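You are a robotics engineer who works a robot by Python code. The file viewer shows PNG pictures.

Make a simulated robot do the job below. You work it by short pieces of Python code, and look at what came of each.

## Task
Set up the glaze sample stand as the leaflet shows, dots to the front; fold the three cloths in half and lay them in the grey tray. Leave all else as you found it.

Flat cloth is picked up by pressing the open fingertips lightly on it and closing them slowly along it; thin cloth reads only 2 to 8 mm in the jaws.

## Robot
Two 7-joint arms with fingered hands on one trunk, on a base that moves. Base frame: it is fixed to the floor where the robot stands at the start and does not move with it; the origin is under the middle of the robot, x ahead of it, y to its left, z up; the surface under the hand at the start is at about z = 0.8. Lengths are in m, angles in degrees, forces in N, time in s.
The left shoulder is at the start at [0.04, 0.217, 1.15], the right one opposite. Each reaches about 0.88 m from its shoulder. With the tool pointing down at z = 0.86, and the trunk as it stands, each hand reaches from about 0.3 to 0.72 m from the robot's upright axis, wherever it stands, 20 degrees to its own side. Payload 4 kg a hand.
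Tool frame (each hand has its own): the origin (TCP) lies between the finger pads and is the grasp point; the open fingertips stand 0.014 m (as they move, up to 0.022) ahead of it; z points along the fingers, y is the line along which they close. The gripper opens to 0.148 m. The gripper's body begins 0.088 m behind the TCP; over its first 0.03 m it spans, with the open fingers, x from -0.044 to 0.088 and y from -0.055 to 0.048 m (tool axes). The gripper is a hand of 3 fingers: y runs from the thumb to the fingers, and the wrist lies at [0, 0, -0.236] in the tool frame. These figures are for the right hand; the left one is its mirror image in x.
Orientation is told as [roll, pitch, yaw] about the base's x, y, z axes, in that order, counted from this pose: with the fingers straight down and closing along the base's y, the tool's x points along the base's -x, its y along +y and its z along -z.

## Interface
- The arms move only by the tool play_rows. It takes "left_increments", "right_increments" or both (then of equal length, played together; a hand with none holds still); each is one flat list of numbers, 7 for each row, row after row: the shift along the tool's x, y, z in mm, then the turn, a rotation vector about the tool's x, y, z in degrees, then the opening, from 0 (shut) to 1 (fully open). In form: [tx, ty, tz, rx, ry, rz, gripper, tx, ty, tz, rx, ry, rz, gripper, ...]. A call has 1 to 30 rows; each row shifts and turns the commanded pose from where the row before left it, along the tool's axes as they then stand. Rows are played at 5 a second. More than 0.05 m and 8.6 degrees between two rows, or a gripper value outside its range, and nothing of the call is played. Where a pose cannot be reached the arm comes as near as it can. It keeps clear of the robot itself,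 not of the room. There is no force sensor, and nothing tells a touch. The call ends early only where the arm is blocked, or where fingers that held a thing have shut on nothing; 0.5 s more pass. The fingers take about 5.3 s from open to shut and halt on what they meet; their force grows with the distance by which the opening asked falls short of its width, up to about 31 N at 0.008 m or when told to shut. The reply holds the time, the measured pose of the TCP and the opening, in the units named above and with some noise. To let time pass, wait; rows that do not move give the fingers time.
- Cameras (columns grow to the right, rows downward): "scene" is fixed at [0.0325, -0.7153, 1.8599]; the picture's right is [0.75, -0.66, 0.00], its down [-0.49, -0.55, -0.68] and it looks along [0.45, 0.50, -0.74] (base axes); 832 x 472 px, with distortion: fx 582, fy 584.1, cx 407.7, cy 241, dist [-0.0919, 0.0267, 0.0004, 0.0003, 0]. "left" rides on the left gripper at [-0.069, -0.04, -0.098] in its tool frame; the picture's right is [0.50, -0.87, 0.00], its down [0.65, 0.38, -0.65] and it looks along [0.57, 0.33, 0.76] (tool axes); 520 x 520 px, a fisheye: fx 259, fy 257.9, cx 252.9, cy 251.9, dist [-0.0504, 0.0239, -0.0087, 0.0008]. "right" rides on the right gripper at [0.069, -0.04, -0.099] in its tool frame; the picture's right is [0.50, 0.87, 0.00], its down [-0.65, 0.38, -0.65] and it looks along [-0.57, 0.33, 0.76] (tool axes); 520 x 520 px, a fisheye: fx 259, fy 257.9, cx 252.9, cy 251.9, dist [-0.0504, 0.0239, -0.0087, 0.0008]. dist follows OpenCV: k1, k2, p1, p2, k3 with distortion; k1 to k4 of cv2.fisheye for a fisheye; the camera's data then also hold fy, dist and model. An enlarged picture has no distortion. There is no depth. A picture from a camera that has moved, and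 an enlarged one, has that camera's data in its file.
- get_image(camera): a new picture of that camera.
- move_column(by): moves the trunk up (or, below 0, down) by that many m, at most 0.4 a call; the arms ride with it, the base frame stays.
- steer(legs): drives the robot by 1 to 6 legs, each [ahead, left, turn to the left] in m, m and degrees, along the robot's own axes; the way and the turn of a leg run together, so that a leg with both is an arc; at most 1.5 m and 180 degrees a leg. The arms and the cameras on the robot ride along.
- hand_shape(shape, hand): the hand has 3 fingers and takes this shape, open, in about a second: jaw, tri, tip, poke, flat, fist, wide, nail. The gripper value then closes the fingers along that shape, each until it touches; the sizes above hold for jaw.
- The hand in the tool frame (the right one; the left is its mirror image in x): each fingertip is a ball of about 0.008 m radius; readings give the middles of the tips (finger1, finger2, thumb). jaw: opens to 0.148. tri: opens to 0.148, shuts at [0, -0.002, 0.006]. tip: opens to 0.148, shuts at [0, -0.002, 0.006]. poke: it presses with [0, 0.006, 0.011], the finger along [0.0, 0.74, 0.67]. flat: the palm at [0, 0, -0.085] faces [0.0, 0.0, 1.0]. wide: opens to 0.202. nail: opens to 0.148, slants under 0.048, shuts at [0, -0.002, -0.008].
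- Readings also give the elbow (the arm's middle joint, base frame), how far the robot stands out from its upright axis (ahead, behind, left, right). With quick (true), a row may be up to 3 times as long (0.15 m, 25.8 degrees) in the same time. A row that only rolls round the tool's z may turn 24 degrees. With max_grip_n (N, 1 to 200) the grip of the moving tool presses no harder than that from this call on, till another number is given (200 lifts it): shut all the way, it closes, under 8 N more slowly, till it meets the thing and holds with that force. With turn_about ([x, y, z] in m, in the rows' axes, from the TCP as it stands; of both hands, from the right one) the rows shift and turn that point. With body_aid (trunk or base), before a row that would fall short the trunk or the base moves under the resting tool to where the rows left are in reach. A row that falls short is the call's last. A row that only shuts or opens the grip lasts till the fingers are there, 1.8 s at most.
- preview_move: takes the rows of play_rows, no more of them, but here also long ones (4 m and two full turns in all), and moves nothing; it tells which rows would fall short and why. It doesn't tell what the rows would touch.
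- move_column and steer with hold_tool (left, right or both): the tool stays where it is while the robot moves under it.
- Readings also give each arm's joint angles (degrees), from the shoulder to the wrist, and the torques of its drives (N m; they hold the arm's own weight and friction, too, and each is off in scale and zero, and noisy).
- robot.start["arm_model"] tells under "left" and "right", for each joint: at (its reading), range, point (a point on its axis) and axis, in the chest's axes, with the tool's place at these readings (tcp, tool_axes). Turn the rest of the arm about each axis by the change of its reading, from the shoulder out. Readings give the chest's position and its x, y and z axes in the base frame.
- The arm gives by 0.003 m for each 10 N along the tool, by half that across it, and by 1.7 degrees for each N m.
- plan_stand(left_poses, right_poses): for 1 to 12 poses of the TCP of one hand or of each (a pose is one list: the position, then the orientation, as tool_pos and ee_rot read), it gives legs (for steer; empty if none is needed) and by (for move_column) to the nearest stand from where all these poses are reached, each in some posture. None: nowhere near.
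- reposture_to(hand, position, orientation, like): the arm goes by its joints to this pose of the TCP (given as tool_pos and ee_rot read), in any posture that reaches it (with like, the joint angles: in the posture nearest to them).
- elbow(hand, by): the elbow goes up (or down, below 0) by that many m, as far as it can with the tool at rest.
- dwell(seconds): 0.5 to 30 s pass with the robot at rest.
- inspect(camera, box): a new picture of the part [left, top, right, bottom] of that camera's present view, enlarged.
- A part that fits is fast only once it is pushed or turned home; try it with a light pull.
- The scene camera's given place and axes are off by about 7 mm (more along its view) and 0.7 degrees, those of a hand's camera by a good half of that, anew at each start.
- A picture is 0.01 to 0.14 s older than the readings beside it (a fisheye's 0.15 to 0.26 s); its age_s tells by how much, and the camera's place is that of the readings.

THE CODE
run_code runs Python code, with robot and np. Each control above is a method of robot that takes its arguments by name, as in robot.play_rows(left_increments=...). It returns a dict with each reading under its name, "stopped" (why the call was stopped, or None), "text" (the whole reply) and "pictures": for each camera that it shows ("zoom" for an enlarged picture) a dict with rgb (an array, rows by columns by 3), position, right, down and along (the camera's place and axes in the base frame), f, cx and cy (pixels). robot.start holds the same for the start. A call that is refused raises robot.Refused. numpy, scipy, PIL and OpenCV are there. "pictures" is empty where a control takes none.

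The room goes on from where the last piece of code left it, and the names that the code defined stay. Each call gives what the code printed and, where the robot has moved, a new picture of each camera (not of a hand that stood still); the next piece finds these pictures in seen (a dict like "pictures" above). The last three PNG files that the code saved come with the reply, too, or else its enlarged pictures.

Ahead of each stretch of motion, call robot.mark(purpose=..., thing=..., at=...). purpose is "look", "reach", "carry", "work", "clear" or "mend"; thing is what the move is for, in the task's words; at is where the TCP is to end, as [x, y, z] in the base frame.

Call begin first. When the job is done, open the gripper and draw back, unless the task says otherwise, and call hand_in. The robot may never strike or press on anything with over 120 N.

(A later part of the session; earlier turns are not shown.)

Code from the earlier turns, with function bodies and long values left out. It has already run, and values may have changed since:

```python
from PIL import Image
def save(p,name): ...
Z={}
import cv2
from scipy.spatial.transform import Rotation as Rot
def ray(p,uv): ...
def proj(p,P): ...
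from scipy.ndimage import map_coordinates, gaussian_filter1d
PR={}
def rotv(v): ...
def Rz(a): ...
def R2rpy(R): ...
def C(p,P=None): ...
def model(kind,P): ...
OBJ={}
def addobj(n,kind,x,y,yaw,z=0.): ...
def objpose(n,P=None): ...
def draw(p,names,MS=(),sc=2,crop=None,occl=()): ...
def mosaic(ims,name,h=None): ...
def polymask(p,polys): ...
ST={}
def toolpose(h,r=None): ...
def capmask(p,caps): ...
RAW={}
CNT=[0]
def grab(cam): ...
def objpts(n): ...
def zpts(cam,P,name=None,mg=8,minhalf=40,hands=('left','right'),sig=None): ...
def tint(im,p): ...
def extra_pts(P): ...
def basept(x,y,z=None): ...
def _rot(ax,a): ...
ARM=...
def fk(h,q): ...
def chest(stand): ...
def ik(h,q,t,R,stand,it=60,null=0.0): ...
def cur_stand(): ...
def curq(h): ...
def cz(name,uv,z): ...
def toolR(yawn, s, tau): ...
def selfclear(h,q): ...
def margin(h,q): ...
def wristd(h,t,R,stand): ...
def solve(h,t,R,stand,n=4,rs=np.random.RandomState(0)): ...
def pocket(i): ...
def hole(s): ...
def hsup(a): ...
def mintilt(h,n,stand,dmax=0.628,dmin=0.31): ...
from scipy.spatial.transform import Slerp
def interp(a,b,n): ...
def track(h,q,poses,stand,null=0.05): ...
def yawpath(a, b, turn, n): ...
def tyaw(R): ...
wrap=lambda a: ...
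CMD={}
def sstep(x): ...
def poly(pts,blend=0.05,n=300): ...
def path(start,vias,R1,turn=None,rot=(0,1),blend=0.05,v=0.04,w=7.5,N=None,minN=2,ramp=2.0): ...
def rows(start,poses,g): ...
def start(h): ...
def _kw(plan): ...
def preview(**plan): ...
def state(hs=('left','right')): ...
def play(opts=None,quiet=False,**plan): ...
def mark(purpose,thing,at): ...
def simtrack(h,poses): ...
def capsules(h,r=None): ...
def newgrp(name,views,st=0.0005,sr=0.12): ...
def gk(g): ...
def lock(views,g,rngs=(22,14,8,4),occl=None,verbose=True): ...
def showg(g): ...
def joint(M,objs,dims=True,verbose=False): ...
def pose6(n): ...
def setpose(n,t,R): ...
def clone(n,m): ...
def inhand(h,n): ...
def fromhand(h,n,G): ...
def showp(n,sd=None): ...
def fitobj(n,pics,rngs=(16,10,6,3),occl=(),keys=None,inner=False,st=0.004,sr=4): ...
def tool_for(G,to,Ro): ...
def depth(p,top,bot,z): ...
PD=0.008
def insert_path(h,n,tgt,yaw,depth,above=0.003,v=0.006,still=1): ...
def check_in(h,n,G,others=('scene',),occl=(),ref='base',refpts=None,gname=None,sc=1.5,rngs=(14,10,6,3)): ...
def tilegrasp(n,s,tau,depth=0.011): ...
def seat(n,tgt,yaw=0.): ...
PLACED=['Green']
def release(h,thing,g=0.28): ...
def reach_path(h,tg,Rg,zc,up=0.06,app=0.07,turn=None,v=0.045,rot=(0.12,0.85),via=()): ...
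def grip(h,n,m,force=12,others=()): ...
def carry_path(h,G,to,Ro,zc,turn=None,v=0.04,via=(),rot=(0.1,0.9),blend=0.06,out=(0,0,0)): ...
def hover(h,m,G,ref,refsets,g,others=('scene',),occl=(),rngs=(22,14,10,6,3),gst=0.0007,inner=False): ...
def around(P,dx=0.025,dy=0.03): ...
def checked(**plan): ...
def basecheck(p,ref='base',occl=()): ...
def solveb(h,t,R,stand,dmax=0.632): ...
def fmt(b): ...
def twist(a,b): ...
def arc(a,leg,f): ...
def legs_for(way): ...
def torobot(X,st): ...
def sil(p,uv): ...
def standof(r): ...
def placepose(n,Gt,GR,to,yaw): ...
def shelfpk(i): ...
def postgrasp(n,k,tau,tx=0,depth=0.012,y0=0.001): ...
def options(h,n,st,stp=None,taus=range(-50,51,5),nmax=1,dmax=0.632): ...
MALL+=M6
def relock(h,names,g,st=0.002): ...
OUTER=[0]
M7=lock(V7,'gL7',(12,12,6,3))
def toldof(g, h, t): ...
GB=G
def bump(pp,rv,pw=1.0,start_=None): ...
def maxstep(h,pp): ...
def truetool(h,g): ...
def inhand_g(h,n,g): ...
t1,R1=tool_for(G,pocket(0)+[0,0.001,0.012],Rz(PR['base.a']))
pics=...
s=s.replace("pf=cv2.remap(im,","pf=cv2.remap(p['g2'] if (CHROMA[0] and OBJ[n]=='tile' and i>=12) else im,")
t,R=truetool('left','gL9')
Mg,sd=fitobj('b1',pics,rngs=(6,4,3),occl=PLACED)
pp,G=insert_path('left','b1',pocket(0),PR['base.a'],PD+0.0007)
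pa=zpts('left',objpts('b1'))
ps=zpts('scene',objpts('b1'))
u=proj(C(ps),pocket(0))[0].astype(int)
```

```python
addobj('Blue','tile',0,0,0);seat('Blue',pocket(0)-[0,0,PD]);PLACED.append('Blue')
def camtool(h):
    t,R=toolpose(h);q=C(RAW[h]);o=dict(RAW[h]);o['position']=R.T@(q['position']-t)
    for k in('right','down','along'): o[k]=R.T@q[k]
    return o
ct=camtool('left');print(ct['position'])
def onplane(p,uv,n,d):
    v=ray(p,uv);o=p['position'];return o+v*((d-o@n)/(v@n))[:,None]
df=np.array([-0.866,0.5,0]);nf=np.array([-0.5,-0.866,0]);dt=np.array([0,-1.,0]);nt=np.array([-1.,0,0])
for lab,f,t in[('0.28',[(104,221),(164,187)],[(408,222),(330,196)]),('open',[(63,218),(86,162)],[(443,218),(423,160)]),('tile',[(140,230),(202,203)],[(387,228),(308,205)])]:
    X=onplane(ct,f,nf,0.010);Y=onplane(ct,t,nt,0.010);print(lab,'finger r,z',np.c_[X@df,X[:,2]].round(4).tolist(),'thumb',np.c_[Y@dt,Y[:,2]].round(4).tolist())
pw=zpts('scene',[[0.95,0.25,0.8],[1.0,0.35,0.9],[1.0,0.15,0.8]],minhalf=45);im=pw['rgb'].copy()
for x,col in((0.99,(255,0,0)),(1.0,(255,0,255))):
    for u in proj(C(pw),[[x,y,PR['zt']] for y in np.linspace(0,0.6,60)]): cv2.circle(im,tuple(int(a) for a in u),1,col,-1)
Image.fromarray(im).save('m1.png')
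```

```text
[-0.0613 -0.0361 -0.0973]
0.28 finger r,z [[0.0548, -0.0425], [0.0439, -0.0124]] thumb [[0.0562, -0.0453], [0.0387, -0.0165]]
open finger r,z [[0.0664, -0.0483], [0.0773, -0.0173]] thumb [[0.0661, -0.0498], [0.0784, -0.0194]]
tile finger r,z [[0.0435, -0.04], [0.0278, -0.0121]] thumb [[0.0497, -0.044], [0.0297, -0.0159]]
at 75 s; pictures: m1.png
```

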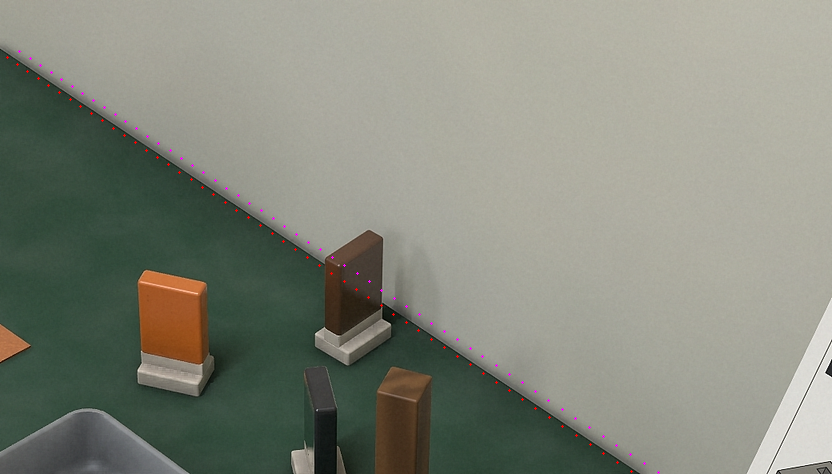

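```python
src10=r'''
def fingerpts(rt,k):
    d=np.array([[0.866,0.5,0],[-0.866,0.5,0],[0,-1.,0]][k]);f=lambda v:np.interp(rt,[0.008,0.028,0.082],v)
    return [d*rt+[0,0,0.006],d*f([0.028,0.042,0.078])+[0,0,f([-0.012,-0.014,-0.018])],d*f([0.045,0.056,0.066])+[0,0,f([-0.04,-0.044,-0.049])],d*0.04+[0,0,-0.09]]
def handspheres(h,g):
    rt=0.008+0.074*g;S=[]
    for k in range(3):
        P=fingerpts(rt,k)
        for j in range(3):
            for f in np.linspace(0,1,4)[:-1]: S.append([*(P[j]+f*(P[j+1]-P[j])),0.008+0.005*min(1,j+f)])
        S.append([*P[3],0.014])
    sx=1 if h=='right' else -1
    S+=[[0,0,-0.125,0.052],[0,0,-0.18,0.045],[0,0,-0.236,0.055],[sx*0.074,-0.043,-0.108,0.022],[sx*0.05,-0.03,-0.12,0.018]]
    return np.array(S)
def capsules(h,r=None):
    r=r or ST;t,R=toolpose(h,r);out=[]
    for k,tip in enumerate(np.array(r[h+'_fingertips'])):
        kk=2 if k==2 else (0 if tip[0]>0 else 1);P=fingerpts(np.hypot(tip[0],tip[1]),kk);P[0]=tip
        for j,ra in enumerate((0.0115,0.0135,0.014)): out.append((t+R@P[j],t+R@P[j+1],ra))
    out.append((t+R@[0,0,-0.14],t+R@[0,0,-0.15],0.06))
    return out
def boxd(X,lo,hi): return np.linalg.norm(np.maximum(np.maximum(np.array(lo)-X,X-np.array(hi)),0),axis=1)
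def clearance(h,poses,g,names,extra=True):
    S=handspheres(h,g);res={}
    for t,R in poses:
        X=t+S[:,:3]@R.T;r=S[:,3];d={}
        for n in names:
            to,Ro=objpose(n);Y=(X-to)@Ro;d[n]=min((boxd(Y,lo,hi)-r).min() for lo,hi,_ in model(OBJ[n],PR)[1])
        if extra:
            d['wall']=(0.995-X[:,0]-r).min()
            Y=(X-[0.783,0,0.8])@np.array([[0.866,0,0.5],[0,1,0],[-0.5,0,0.866]]);d['leaflet']=(boxd(Y,[0,-0.51,0],[0.2,-0.089,0.305])-r).min()
            d['tray']=(boxd(X,[0.47,-0.04,0.8],[0.80,0.30,0.842])-r).min()
        for k,v in d.items(): res[k]=min(res.get(k,9),v)
    return {k:round(float(v)*1000) for k,v in sorted(res.items(),key=lambda a:a[1]) if v<0.04}
'''
open('lib10.py','w').write(src10);exec(src10)
st=cur_stand();print(st)
for tau in(-30,-33,-36,-40):
  for sh in(0,0.004):
    tg,Rg=tilegrasp('brown',-1,tau,0.010);tg=tg-[sh,0,0]
    for nm,dirv in(('axis',-Rg[:,2]),('mid',np.array([-0.3,0,0.954])),('up',np.array([0,0,1.]))):
        ps_=[(tg+dirv*d,Rg) for d in np.linspace(0,0.07,8)]
        print(tau,sh,nm,round(wristd('left',tg,Rg,st),3),round(wristd('left',ps_[-1][0],Rg,st),3),clearance('left',ps_,0.22,['orange','black','postL']))
```

```text
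(np.float64(-0.0031670376475920058), np.float64(0.3864257582231598), np.float64(-80.21175174501559), np.float64(0.00039999999999995595))
-30 0 axis 0.639 0.598 {'orange': 2, 'wall': 5}
-30 0 mid 0.639 0.612 {'orange': 2, 'wall': 5}
-30 0 up 0.639 0.632 {'orange': 2, 'wall': 5}
-30 0.004 axis 0.635 0.594 {'orange': -2, 'wall': 9}
-30 0.004 mid 0.635 0.608 {'orange': -2, 'wall': 9}
-30 0.004 up 0.635 0.628 {'orange': -2, 'wall': 9}
-33 0 axis 0.629 0.586 {'orange': -2, 'wall': 6}
-33 0 mid 0.629 0.602 {'orange': 1, 'wall': 6}
-33 0 up 0.629 0.623 {'orange': 1, 'wall': 6}
-33 0.004 axis 0.626 0.582 {'orange': -4, 'wall': 10}
-33 0.004 mid 0.626 0.598 {'orange': -3, 'wall': 10}
-33 0.004 up 0.626 0.619 {'orange': -3, 'wall': 10}
-36 0 axis 0.621 0.574 {'orange': -4, 'wall': 8}
-36 0 mid 0.621 0.593 {'orange': -1, 'wall': 8}
-36 0 up 0.621 0.613 {'orange': 1, 'wall': 8}
-36 0.004 axis 0.617 0.57 {'orange': -8, 'wall': 12}
-36 0.004 mid 0.617 0.589 {'orange': -4, 'wall': 12}
-36 0.004 up 0.617 0.609 {'orange': -3, 'wall': 12}
-40 0 axis 0.611 0.559 {'orange': -6, 'wall': 10}
-40 0 mid 0.611 0.581 {'orange': -4, 'wall': 10}
-40 0 up 0.611 0.601 {'orange': -4, 'wall': 10}
-40 0.004 axis 0.607 0.555 {'orange': -10, 'wall': 14}
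-40 0.004 mid 0.607 0.577 {'orange': -7, 'wall': 14}
-40 0.004 up 0.607 0.597 {'orange': -6, 'wall': 14}
at 75 s; pictures: none, as the robot has not moved
```

```python
res=[]
for tau in(-29,-31,-33):
  for dl in(0,-6,-10,-14):
    for sh in(0,0.003,0.006):
        tg,Rg=tilegrasp('brown',-1,tau,0.009);c=objpose('brown')[0];Q=Rz(np.radians(dl));tg=c+Q@(tg-c)-[sh,0,0];Rg=Q@Rg
        d=wristd('left',tg,Rg,st)
        if d>0.633: continue
        ps_=[(tg+np.array([-0.2,0,0.98])*u,Rg) for u in np.linspace(0,0.06,7)]
        cl=clearance('left',ps_,0.22,['orange','black','postL']);res.append((min(cl.values()),tau,dl,sh,round(d,3),cl))
for r_ in sorted(res,key=lambda a:-a[0])[:14]: print(r_)
for tau in(-34,-37):
    tg,Rg=tilegrasp('brown',1,tau,0.009);print('s+1',wristd('left',tg,Rg,st),clearance('left',[(tg,Rg)],0.22,['orange','black','postL']))
```

```text
(6, -33, -14, 0.006, np.float64(0.624), {'wall': 6, 'orange': 9})
(5, -31, -10, 0.006, np.float64(0.629), {'orange': 5, 'wall': 7})
(5, -31, -14, 0.006, np.float64(0.63), {'wall': 5, 'orange': 9})
(5, -33, -10, 0.003, np.float64(0.626), {'wall': 5, 'orange': 7})
(4, -31, -10, 0.003, np.float64(0.632), {'wall': 4, 'orange': 7})
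(4, -33, -10, 0.006, np.float64(0.623), {'orange': 4, 'wall': 8})
(3, -31, -6, 0.003, np.float64(0.632), {'orange': 3, 'wall': 5})
(3, -33, -6, 0, np.float64(0.628), {'wall': 3, 'orange': 5})
(3, -33, -6, 0.003, np.float64(0.626), {'orange': 3, 'wall': 6})
(3, -33, -14, 0.003, np.float64(0.627), {'wall': 3, 'orange': 11})
(2, -33, -10, 0, np.float64(0.629), {'wall': 2, 'orange': 9})
(1, -33, 0, 0, np.float64(0.629), {'orange': 1, 'wall': 6})
(0, -31, -6, 0.006, np.float64(0.629), {'orange': 0, 'wall': 8})
(0, -33, -6, 0.006, np.float64(0.623), {'orange': 0, 'wall': 9})
s+1 0.6380771827600499 {'wall': 3, 'black': 18, 'orange': 31}
s+1 0.6299020921100345 {'wall': 4, 'black': 16, 'orange': 28}
at 75 s; pictures: none, as the robot has not moved
```

```python
def browngrasp(dy=0.0):
    tg,Rg=tilegrasp('brown',-1,-33,0.009);c=objpose('brown')[0];Q=Rz(np.radians(-12));Rg=Q@Rg
    return c+Q@(tg-c)-[0.0045,0,0]+Rg[:,1]*dy,Rg
up_=np.array([-0.2,0,0.98])
for dy in(-0.002,-0.001,0,0.001,0.002,0.003):
    tg,Rg=browngrasp(dy);print(dy,clearance('left',[(tg+up_*u,Rg) for u in np.linspace(0,0.06,7)],0.24,['brown','orange','black','postL']))
tg,Rg=browngrasp(0.0);pre=tg+up_*0.04
t0,Ra=start('left')
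pp0=path((t0,Ra),[t0+[0.01,0.0,0.09],pre+[-0.03,0,0.07],pre],Rg,rot=(0.08,0.9),blend=0.06,v=0.04)
for b in(0,-15):
    pp=bump(pp0,[b,0,0],0.6,t0);pp+=[pp[-1]]*2;print(b,maxstep('left',pp),clearance('left',pp,0.24,['brown','orange','black','postL']+PLACED));simtrack('left',pp);r=preview(left=(pp,0.24))
```

```text
-0.002 {'brown': -2, 'wall': 5, 'orange': 6}
-0.001 {'brown': -1, 'wall': 5, 'orange': 7}
0 {'brown': 0, 'wall': 5, 'orange': 7}
0.001 {'brown': 1, 'wall': 4, 'orange': 8}
0.002 {'brown': 2, 'wall': 4, 'orange': 9}
0.003 {'brown': 3, 'wall': 4, 'orange': 9}
0 (np.float64(39.468294595535795), np.float64(7.400302688404036)) {'Blue': 4, 'Green': 7, 'wall': 13, 'brown': 13, 'orange': 24, 'Yellow': 25}
sim left: margin 1 selfclear 0.089 err 0.0875 q [  49.   91.  -67.   48. -109.   56.  -69.]
preview 23 rows: left hand would fall short: row 9, 10, 11, 12, 13, 14, 15, 16, 17, 18, 19, 20 (row 9: joint 3, 5 at its end (1 is at the shoulder); short by 0.013 m and 2.0 degrees; another posture of the arm reaches the last pose; with body_aid the robot looks for a place from which the rows are in reach)
left fingertips at the last pose, as now bent (base frame): [[0.954, 0.262, 0.897], [0.944, 0.264, 0.889], [0.944, 0.241, 0.892]]
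-15 (np.float64(39.46831079917153), np.float64(7.575352012943029)) {'Blue': 5, 'Green': 7, 'wall': 13, 'brown': 13, 'orange': 24, 'Yellow': 26}
sim left: margin 1 selfclear 0.087 err 0.0125 q [  59.   91.  -76.   48. -109.   56.  -69.]
preview 23 rows: left hand would fall short: row 3 (row 3: joint 4 at its end (1 is at the shoulder); short by 0.028 m and 3.0 degrees; another posture of the arm reaches the last pose; with body_aid the robot looks for a place from which the rows are in reach)
left fingertips at the last pose, as now bent (base frame): [[0.954, 0.262, 0.897], [0.944, 0.265, 0.89], [0.945, 0.241, 0.892]]
at 75 s; pictures: scene
```

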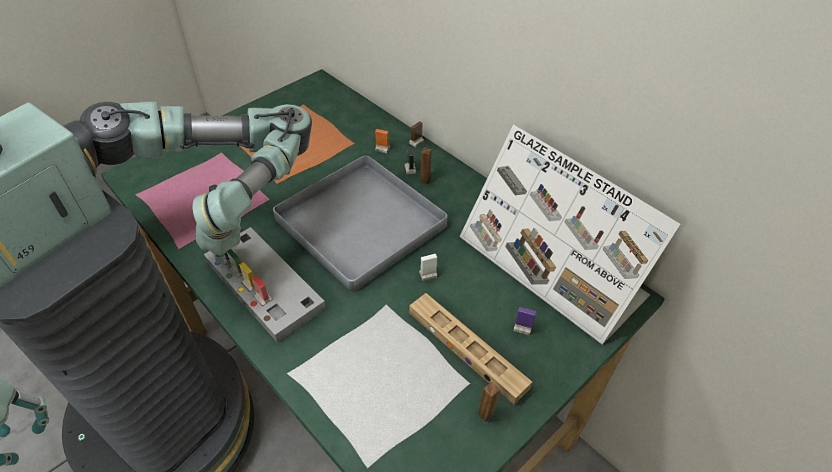

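```python
src11=r'''
def retime(T,RR,v=0.04,w=7.5,ramp=2.0,N=None):
    RR=Rot.from_matrix(RR);dth=np.degrees((RR[:-1].inv()*RR[1:]).magnitude());ds=np.linalg.norm(np.diff(T,axis=0),axis=1)
    c=np.r_[0,np.cumsum(np.maximum(np.maximum(ds/v,dth/w),1e-9))]
    N=N or int(np.ceil(c[-1]+ramp));k=np.arange(N)+0.5;sp=np.minimum(1,np.minimum(k,N-k)/ramp);cc=np.minimum(np.cumsum(sp)/sp.sum()*c[-1],c[-1])
    return list(zip(np.stack([np.interp(cc,c,T[:,j]) for j in range(3)],1),Slerp(c,RR)(cc).as_matrix()))
def smoothposes(poses,sig=0.018):
    T=np.array([p[0] for p in poses]);RR=Rot.from_matrix([p[1] for p in poses])
    c=np.r_[0,np.cumsum(np.linalg.norm(np.diff(T,axis=0),axis=1)+0.1*(RR[:-1].inv()*RR[1:]).magnitude()+1e-9)]
    n=int(c[-1]/0.002)+2;u=np.linspace(0,c[-1],n);T=np.stack([np.interp(u,c,T[:,j]) for j in range(3)],1);Q=Slerp(c,RR)(np.minimum(u,c[-1])).as_quat()
    for i in range(1,n):
        if Q[i]@Q[i-1]<0: Q[i]*=-1
    X=np.c_[T,Q];m=min(n-1,int(4*sig/0.002));Xp=np.r_[2*X[0]-X[m:0:-1],X,2*X[-1]-X[-2:-m-2:-1]]
    X=gaussian_filter1d(Xp,sig/0.002,axis=0,mode='nearest')[m:m+n];X[0]=np.r_[T[0],Q[0]];X[-1]=np.r_[T[-1],Q[-1]]
    return X[:,:3],Rot.from_quat(X[:,3:]).as_matrix()
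def jpath(h,A,B,goal,turn=None,v=0.04,w=7.5,zmin=None,stand=None,q0=None,s0=None,sig=0.018,N=None):
    st=stand or cur_stand();s0=s0 or start(h);c,Q=chest(st);q=curq(h) if q0 is None else q0
    seg1=[s0]+interp(s0,A,6)
    for t,R in seg1: q,e=ik(h,q,t,R,st,20)
    qa=q
    if turn is None: turn=wrap(tyaw(B[1])-tyaw(A[1]))
    best=None
    for k in range(6):
        q=ARM[h]['q0'].copy() if k%2 else qa.copy();q[6]=(qa[6],0,-1.5,1.5,1.5,-1.5)[k]
        q,e=ik(h,q,*B,st,60,0.15)
        if e>1e-3 or q[5]*qa[5]<0: continue
        P=[fk(h,qa+(q-qa)*f) for f in np.linspace(0,1,30)];tn=np.sum(wrap(np.diff([tyaw(Q@p[1]) for p in P])))
        cost=np.abs(q-qa).sum()+10*(abs(tn-turn)>1)+(margin(h,q)<5)*3
        if best is None or cost<best[0]: best=(cost,q,P,tn)
    _,qb,P,tn=best;seg2=[(c+Q@p[0],Q@p[1]) for p in P]
    fs=np.linspace(0,1,30);zl=A[0][2]+(B[0][2]-A[0][2])*fs
    if zmin is not None: zl=zl+np.maximum(0,zmin-zl)*np.minimum(1,np.minimum(fs,1-fs)*6)
    seg2=[(np.r_[t[:2],z],R) for (t,R),z in zip(seg2,zl)]
    T,RR=smoothposes(seg1+seg2[1:-1]+[B]+(interp(B,goal,6) if goal is not None else []),sig)
    print('jpath',np.degrees(qa).round(),'->',np.degrees(qb).round(),'turn',round(np.degrees(tn)))
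    return retime(T,RR,v,w,N=N)
'''
open('lib11.py','w').write(src11);exec(src11)
tg,Rg=browngrasp(0.002);pre=tg+up_*0.04
pp=jpath('left',(t0+[0.012,-0.015,0.085],Ra),(pre+[-0.025,0,0.055],Rg),(pre,Rg));pp+=[pp[-1]]*2
print(np.array([p[0] for p in pp]).round(3)[::2].tolist())
print(maxstep('left',pp),clearance('left',pp,0.24,['brown','orange','black','postL']+PLACED));simtrack('left',pp);r=preview(left=(pp,0.24))
```

```text
jpath [  82.   58.  -76.  135. -119.  145.  107.] -> [  82.   97.  -85.   62. -126.   71.  -68.] turn -100
[[0.307, 0.213, 0.883], [0.318, 0.198, 0.95], [0.341, 0.151, 0.958], [0.384, 0.106, 0.957], [0.449, 0.071, 0.956], [0.526, 0.053, 0.955], [0.606, 0.055, 0.954], [0.683, 0.074, 0.953], [0.756, 0.107, 0.953], [0.821, 0.152, 0.952], [0.879, 0.207, 0.951], [0.928, 0.258, 0.932], [0.945, 0.259, 0.896], [0.945, 0.259, 0.896]]
(np.float64(39.8436008363953), np.float64(7.465050576519894)) {'Blue': 4, 'Green': 6, 'wall': 12, 'brown': 14, 'Yellow': 23, 'orange': 25}
sim left: margin 7 selfclear 0.090 err 0.0000 q [  77.   91.  -93.   48. -110.   56.  -70.]
preview 27 rows: every row is in reach
left fingertips at the last pose, as now bent (base frame): [[0.955, 0.264, 0.897], [0.945, 0.267, 0.889], [0.945, 0.243, 0.892]]
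at 75 s; pictures: scene
```

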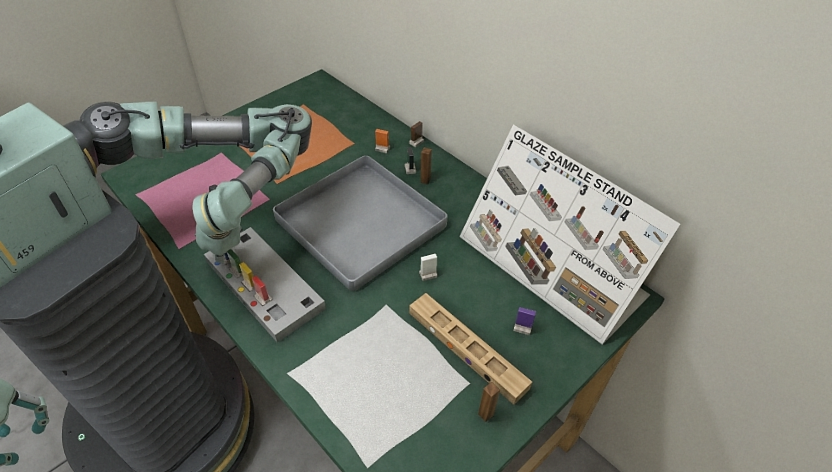

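```python
release('left','blue glaze tile',0.24)
mark('reach','brown glaze tile',tg);r=play(left=(pp,0.24))
M10=relock('left',['brown','orange','black','postL'],'gL10')
```

```text
left [0.9448 0.2616 0.8954] [-3.2, -32.7, -7.4] open 0.0357 q [79.5, 92.6, -94.5, 49.8, -111.4, 57.4, -69.9] elbow [0.58, 0.433, 1.144] err [ 0.1  2.4 -0.4] [0.12 0.29 0.14]
   tips [[-22.1, 12.9, 6.1], [22.5, 12.9, 5.6], [0.8, -25.9, 6.0]] tq [6.34, 3.23, 5.02, -0.79, -0.25, -0.33, -0.12]
t 82.0 base [-0.0023, 0.3842, -80.3] chest [-0.0007, 0.3825, 1.1482] stopped None
brown@z140:132/0.58 orange@z141:129/0.19 black@z142:20/0.23 postL@z143:110/0.36
gL10 [ 0.42 -0.   -1.18] [-0.02 -0.1  -0.  ]
at 82 s; pictures: scene, left, m1.png
```

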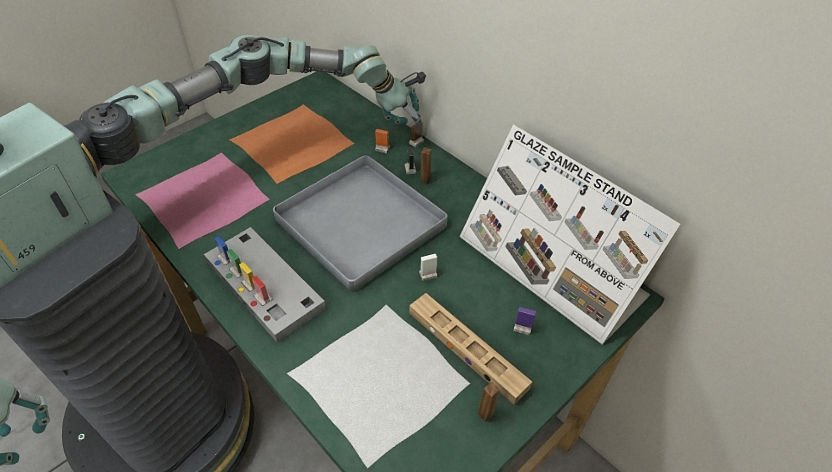

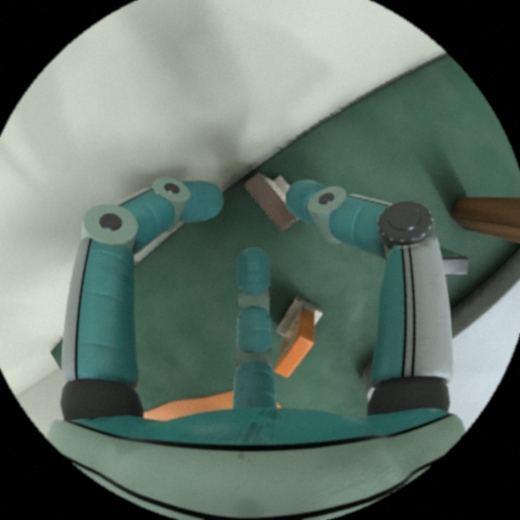

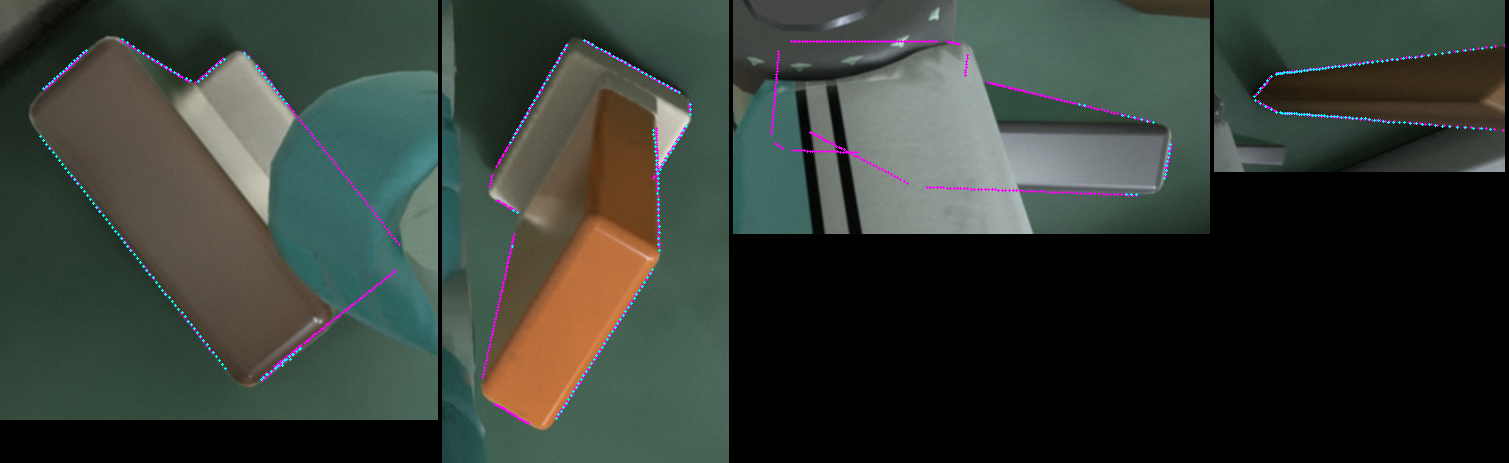

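```python
MALL+=M7+M10
tt=toldof('gL10','left',tg);print((tt-tg)*1000);CMD['left']=toolpose('left')
pp=path(start('left'),[tt],Rg,v=0.011,ramp=1.5);checked(left=(pp,0.24));print(clearance('left',pp,0.24,['brown','orange','black']))
play(left=(pp,0.24))
grab('scene');ps=zpts('scene',np.r_[objpts('brown'),objpts('orange')]);save(ps,'m1.png')
```

```text
[-0.6849  0.0716  1.1814]
sim left: margin 40 selfclear 0.238 err 0.0000 q [ 67.  88. -93.  42. -98.  48. -71.]
preview 5 rows: every row is in reach
left fingertips at the last pose, as now bent (base frame): [[0.975, 0.27, 0.865], [0.939, 0.274, 0.841], [0.951, 0.233, 0.855]]
{'brown': 2, 'wall': 5, 'orange': 8}
left [0.9518 0.2593 0.8588] [-3.1, -33.3, -7.5] open 0.0357 q [73.8, 88.8, -99.4, 44.1, -99.8, 48.0, -69.2] elbow [0.582, 0.411, 1.134] err [-0.2  0.1  1. ] [ 0.13 -0.32  0.09]
   tips [[-22.1, 12.9, 6.1], [22.5, 12.9, 5.6], [0.8, -25.9, 6.0]] tq [6.21, 4.76, 4.13, -2.74, -0.06, -0.53, -0.14]
t 83.3 base [-0.0023, 0.3842, -80.3] chest [-0.0006, 0.3824, 1.1482] stopped None
at 83 s; pictures: scene, left, m1.png
```

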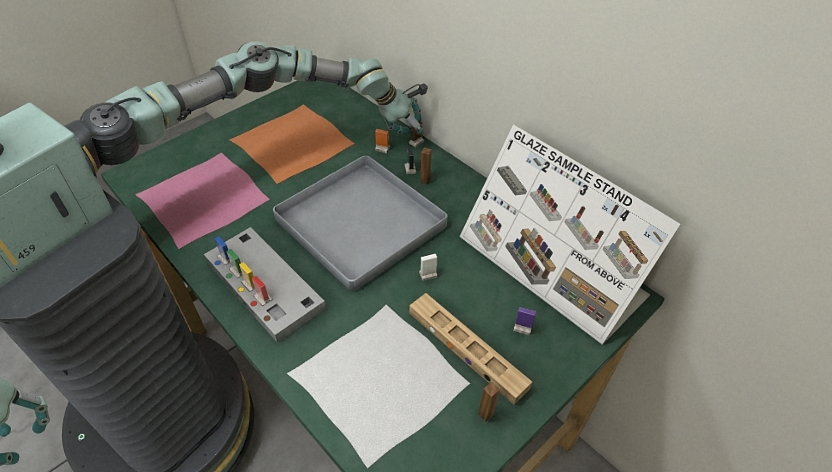

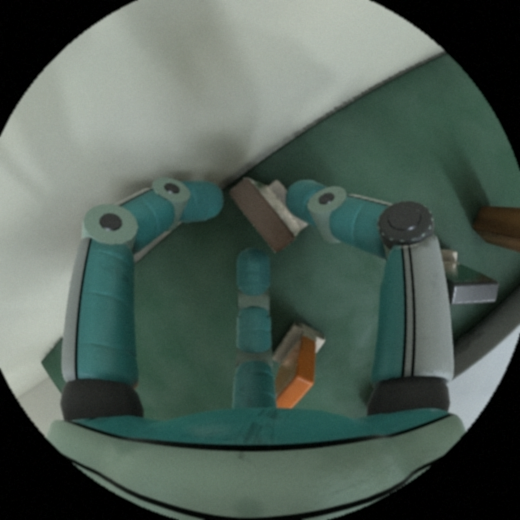

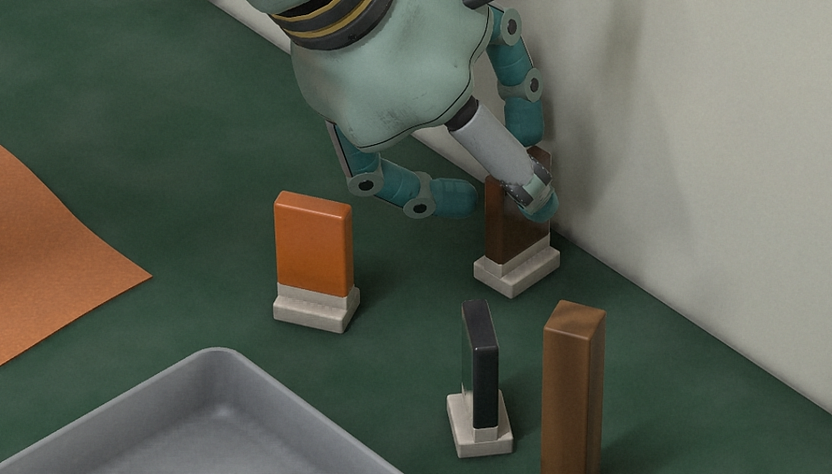

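```python
PR['brown.a']-=np.radians(6)
G,im=grip('left','brown','n1');PR['brown.a']+=np.radians(6)
grab('scene');ps=zpts('scene',objpts('n1'));pg=Z[f'z{CNT[0]-2}']
mosaic([im,draw(ps,['n1'],sc=3,crop=40)],'m1.png')
```

```text
left [0.9518 0.2595 0.8579] [-3.1, -33.3, -7.5] open 0.0129 q [73.6, 88.8, -99.5, 44.1, -99.6, 47.8, -69.2] elbow [0.582, 0.411, 1.134] err [ 0.   0.2 -0.9] [0. 0. 0.]
   tips [[-5.9, 2.9, 5.0], [4.6, 2.9, 5.0], [0.2, -19.9, 5.3]] tq [6.14, 4.41, 3.74, -2.12, 0.02, -0.48, -0.12]
t 85.2 base [-0.0023, 0.3842, -80.3] chest [-0.0006, 0.3823, 1.1482] stopped None
n1@z147:140/0.32
brown: [955.97 251.47 801.04] yaw -91.48 tilt 0.00 0.00
n1: [955.87 253.54 800.97] yaw -96.09 tilt 3.65 -0.29 sd 0.17 0.14 0.35 0.36 0.15 0.17
G [27.2 -2.7 50.4]
at 85 s; pictures: scene, left, m1.png
```

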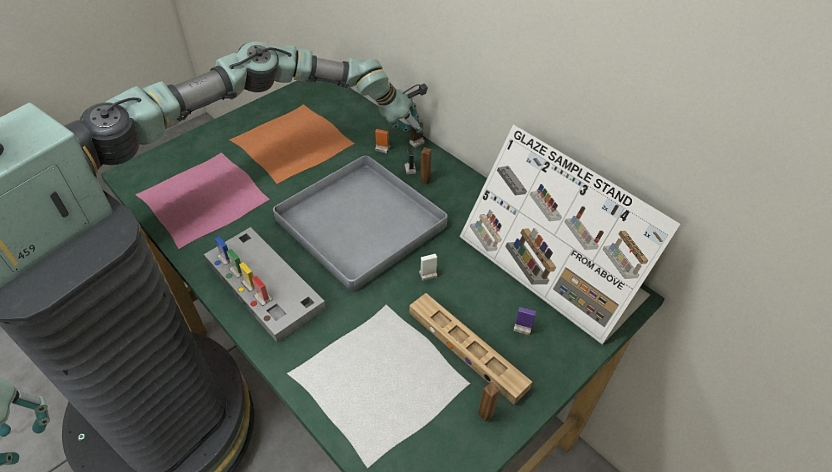

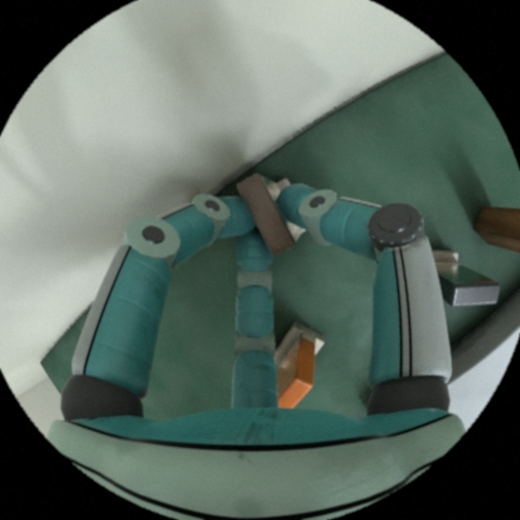

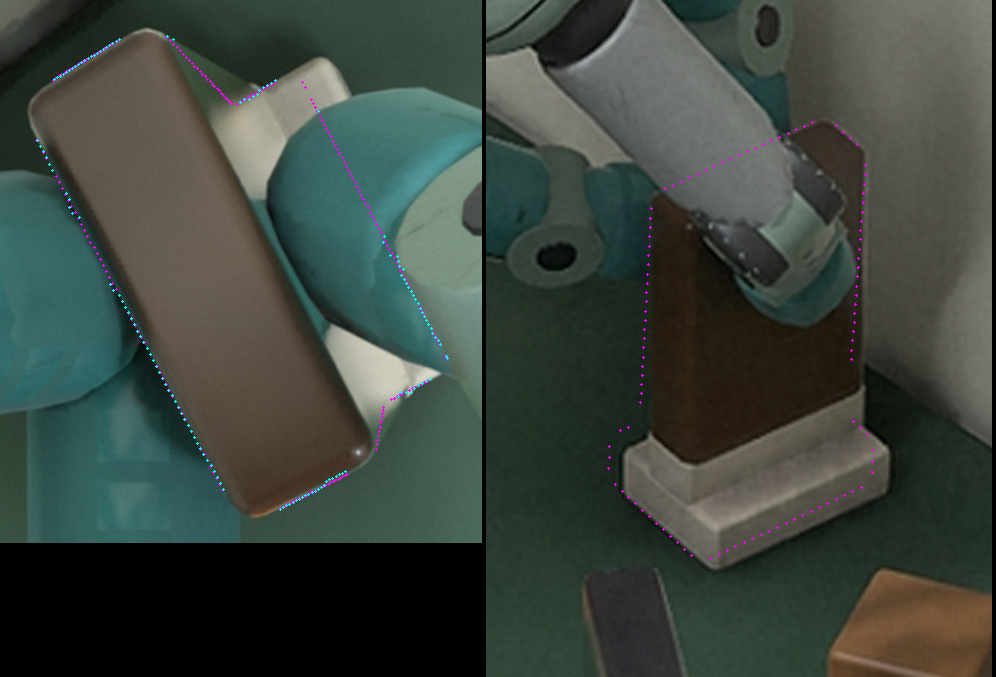

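```python
def thumbmask(p,h,shrink=0.003):
    cp=capsules(h)[6:9];cp=[(a,b,r-shrink) for a,b,r in cp];return capmask(p,cp)
pg=[p for k,p in Z.items() if k=='z147'][0];pg['mask']=thumbmask(pg,'left');pg['grp']='gL10'
ps['mask']=thumbmask(ps,'left',0)
PR['n1.rx']=0;PR['n1.y']-=0.003
Mg,sd=fitobj('n1',[ps],rngs=(16,10,6));showp('n1',sd)
Mg,sd=fitobj('n1',[pg,ps],rngs=(14,10,6,3));showp('n1',sd)
G=inhand_g('left','n1','gL10');print(G[0]*1000)
mosaic([tint(draw(pg,['n1'],Mg,1.2),pg),draw(ps,['n1'],Mg,sc=3,crop=40)],'m1.png')
CMD['left']=toolpose('left');t0,Ra=start('left')
t1,R1=tool_for(G,pocket(4)+[0,0,0.012],Rz(PR['base.a']));print(t1,R2rpy(R1))
pp=jpath('left',(t0+[-0.025,0,0.115],Ra),(t1+[0.0,0,0.075],R1),(t1,R1));pp+=[pp[-1]]*2
print(np.array([p[0] for p in pp]).round(3)[::2].tolist())
def heldclear(poses,G,kind,names):
    B=model(kind,PR)[1];Pn=np.array([[x,y,z] for lo,hi,_ in B for x in np.linspace(lo[0],hi[0],3) for y in np.linspace(lo[1],hi[1],3 if kind!='shelf' else 25) for z in np.linspace(lo[2],hi[2],3)]);res={}
    dense=[poses[0]]
    for a,b in zip(poses[:-1],poses[1:]): dense+=interp(a,b,3)
    for t,R in dense:
        X=t+(G[0]+Pn@G[1].T)@R.T
        for n in names:
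            to,Ro=objpose(n);res[n]=min(res.get(n,9),min(boxd((X-to)@Ro,lo,hi).min() for lo,hi,_ in model(OBJ[n],PR)[1]))
    return {k:round(float(v)*1000) for k,v in sorted(res.items(),key=lambda a:a[1]) if v<0.04}
print(maxstep('left',pp),clearance('left',pp,0.05,['orange','black','postL','base']+PLACED),heldclear(pp,G,'tile',['orange','black','postL']+PLACED));simtrack('left',pp);r=preview(left=(pp,0.0))
```

```text
n1@z149:59/0.25
n1: [956.47 250.26 800.08] yaw -96.03 tilt 0.10 -0.56 sd 2.09 2.18 2.44 1.28 1.20 1.05
n1@z147:127/0.36 n1@z149:60/0.39
n1: [956.3  250.21 800.01] yaw -96.40 tilt 0.70 -0.19 sd 0.15 0.31 0.26 0.32 0.29 0.16
[26.991  -5.9197 50.5082]
[0.3047 0.0033 0.8993] [ -3.9721 -33.2969  89.315 ]
jpath [  85.   96.  -82.   59. -131.   76.  -73.] -> [ 107.   31. -116.   86. -104.  131.   80.] turn 96
[[0.95, 0.26, 0.868], [0.935, 0.259, 0.935], [0.902, 0.216, 0.973], [0.856, 0.152, 0.973], [0.803, 0.093, 0.973], [0.742, 0.043, 0.973], [0.674, 0.002, 0.973], [0.6, -0.028, 0.974], [0.523, -0.045, 0.974], [0.445, -0.046, 0.974], [0.382, -0.033, 0.974], [0.333, -0.013, 0.974], [0.305, 0.003, 0.939], [0.305, 0.003, 0.899], [0.305, 0.003, 0.899]]
(np.float64(39.65112806138055), np.float64(7.432495444330928)) {'orange': 12, 'wall': 15, 'Red': 23} {'postL': 9, 'Red': 16}
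sim left: margin 29 selfclear 0.172 err 0.0000 q [  98.   31. -114.   85. -106.  124.   85.]
preview 29 rows: every row is in reach
left fingertips at the last pose, as now bent (base frame): [[0.302, 0.012, 0.9], [0.302, 0.002, 0.894], [0.325, 0.005, 0.898]]
at 85 s; pictures: scene, m1.png
```

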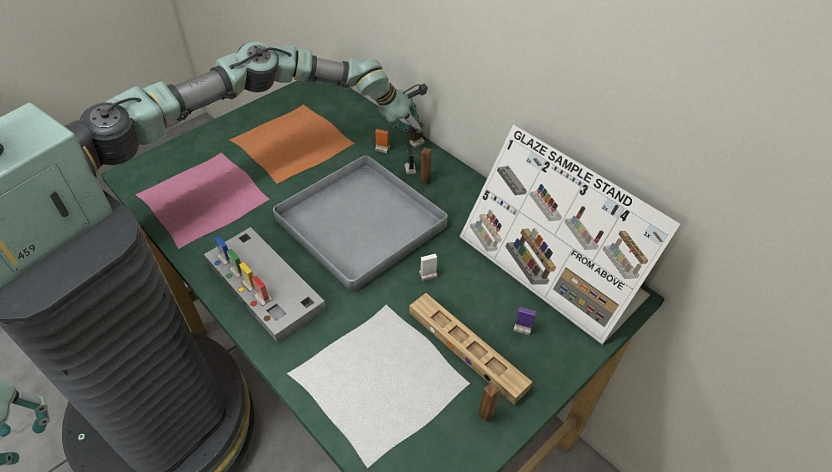

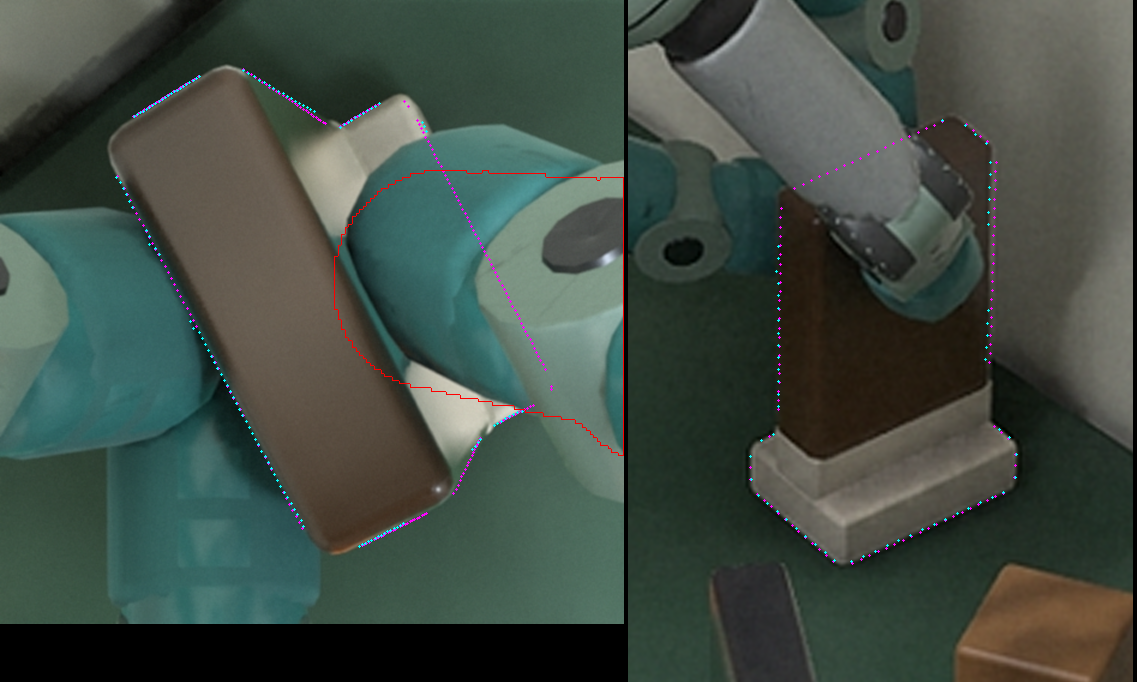

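```python
pp=jpath('left',(t0+[-0.03,0,0.135],Ra),(t1+[0.0,0,0.07],R1),(t1,R1));pp+=[pp[-1]]*2
print(len(pp),heldclear(pp,G,'tile',['orange','black','postL']+PLACED));checked(left=(pp,0.0))
mark('carry','brown glaze tile',t1);play(left=(pp,0.0))
Mb,pics=hover('left','n1',G,'base',[around(hole(-1),0.03,0.03),around(pocket(3),0.05,0.05),around(basept(-0.05,-0.14),0.02,0.02)],'gL11',('scene',),gst=0.002)
print('pocket',pocket(4)*1000)
```

```text
jpath [  86.   97.  -78.   61. -135.   81.  -75.] -> [ 107.   31. -115.   86. -104.  131.   80.] turn 96
30 {'Red': 16, 'postL': 24}
sim left: margin 25 selfclear 0.172 err 0.0000 q [  98.   31. -114.   85. -106.  124.   85.]
preview 30 rows: every row is in reach
left fingertips at the last pose, as now bent (base frame): [[0.302, 0.012, 0.9], [0.302, 0.003, 0.894], [0.325, 0.006, 0.898]]
left [0.3045 0.0038 0.9013] [-3.7, -33.2, 89.0] open 0.0133 q [89.2, 34.7, -97.9, 87.5, -124.5, 139.5, 79.2] elbow [0.452, 0.102, 1.142] err [-0.2  0.5  2. ] [-0.09  0.23 -0.17]
   tips [[-5.9, 2.9, 5.0], [4.6, 2.9, 5.0], [0.2, -19.9, 5.3]] tq [27.42, -0.2, 6.48, 0.58, 0.42, 0.48, -0.19]
t 91.9 base [-0.0023, 0.3842, -80.3] chest [-0.0025, 0.3803, 1.1498] stopped None
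base@z152:52/0.11 base@z153:131/0.41 base@z154:19/0.16 base@z155:37/0.26
gL11 [-1.34  0.67  0.36] [ 0.01  0.04 -0.01]
n1@z155:132/0.26
n1: [312.93   8.7  843.79] yaw -1.28 tilt 0.52 0.33
n1@z155:133/0.24 n1@z156:34/0.57
n1: [312.94   8.73 843.91] yaw -1.30 tilt 0.56 0.34 sd 0.17 0.17 0.28 0.31 0.17 0.17
pocket [314.1484   8.0809 830.6879]
at 92 s; pictures: scene, left, m1.png
```

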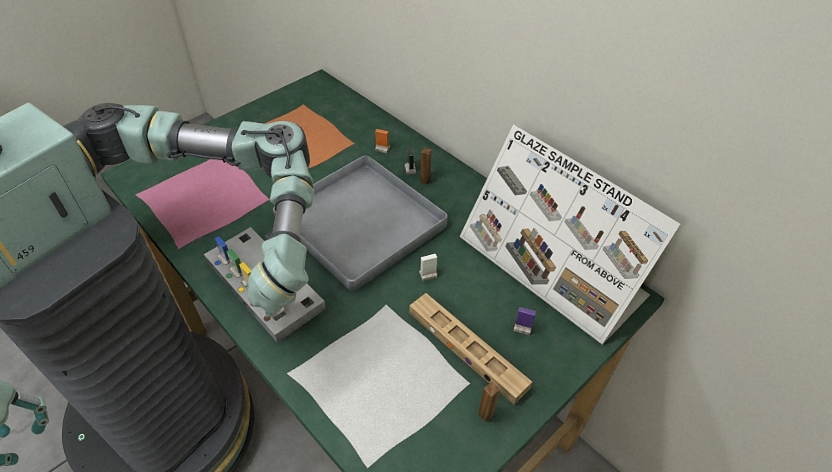

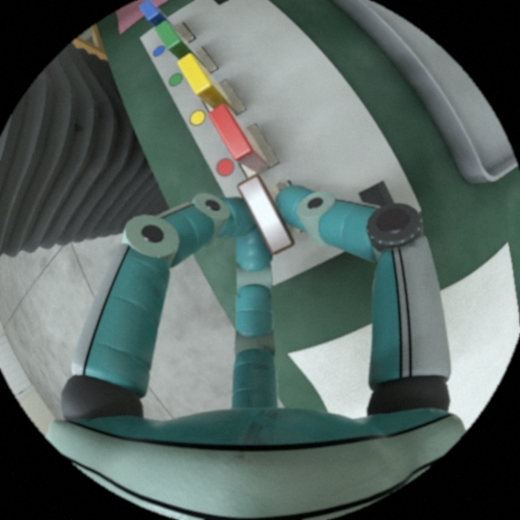

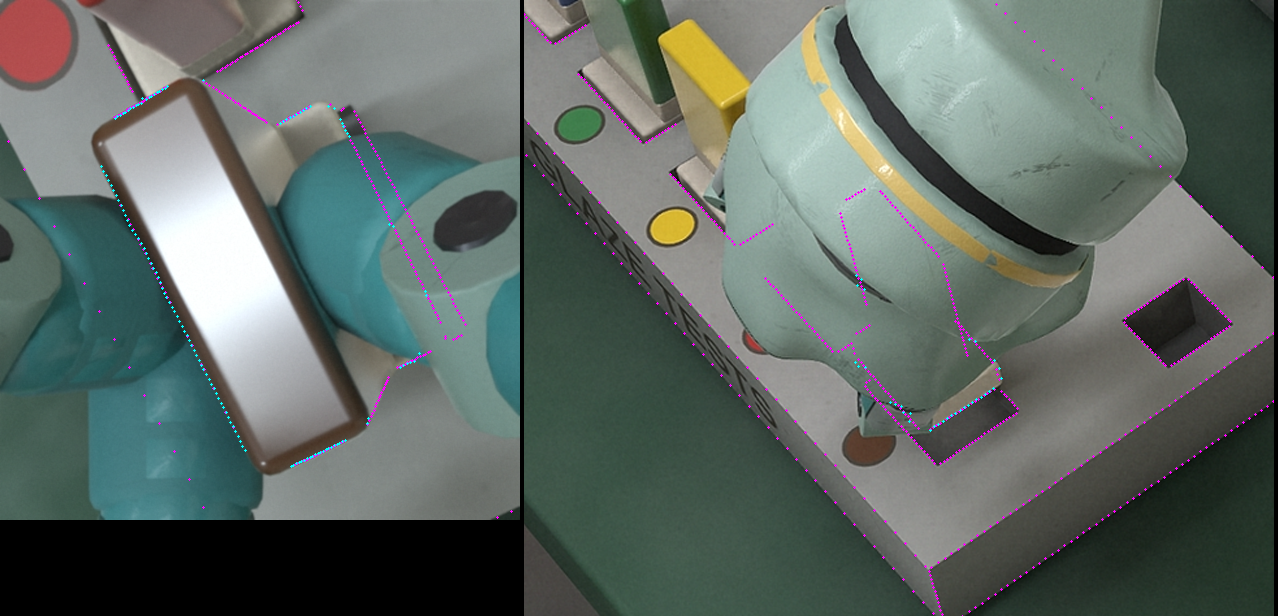

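```python
MALL+=Mb
pp,G=insert_path('left','n1',pocket(4),PR['base.a'],PD+0.001)
checked(left=(pp,0.0))
mark('carry','brown glaze tile',pp[-1][0]);play(left=(pp,0.0))
for c in('left','scene','right'): grab(c)
fromhand('left','n1',G);showp('n1');print('floor',(pocket(4)-[0,0,PD])*1000)
pa=zpts('left',objpts('n1'));ps=zpts('scene',objpts('n1'));pr=zpts('right',objpts('n1'))
u=proj(C(ps),pocket(4))[0].astype(int)
mosaic([pa['rgb'],cv2.resize(ps['rgb'][u[1]-90:u[1]+60,u[0]-80:u[0]+100],None,fx=3.4,fy=3.4,interpolation=cv2.INTER_CUBIC),pr['rgb'][::-1,::-1]],'m1.png')
```

```text
correction [  1.21  -0.65 -13.23] [-0.55 -0.35  1.24]
sim left: margin 29 selfclear 0.166 err 0.0000 q [  94.   33. -111.   85. -109.  123.   87.]
preview 7 rows: every row is in reach
left fingertips at the last pose, as now bent (base frame): [[0.303, 0.012, 0.877], [0.303, 0.002, 0.872], [0.326, 0.006, 0.876]]
left [0.3057 0.0036 0.8796] [-4.3, -32.9, 90.6] open 0.0133 q [86.4, 34.8, -97.3, 86.8, -125.3, 137.2, 81.4] elbow [0.452, 0.103, 1.127] err [0.2 0.1 0.5] [ 0.25 -0.15  0.04]
   tips [[-5.9, 2.9, 5.0], [4.6, 2.9, 5.0], [0.2, -19.9, 5.3]] tq [25.63, -0.47, 5.93, 0.49, 0.01, 0.04, -0.21]
t 93.5 base [-0.0023, 0.3842, -80.3] chest [-0.0027, 0.3804, 1.1499] stopped None
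n1: [314.54   8.42 822.26] yaw -0.03 tilt 0.25 -0.15
floor [314.1484   8.0809 822.6879]
at 93 s; pictures: scene, left, m1.png
```

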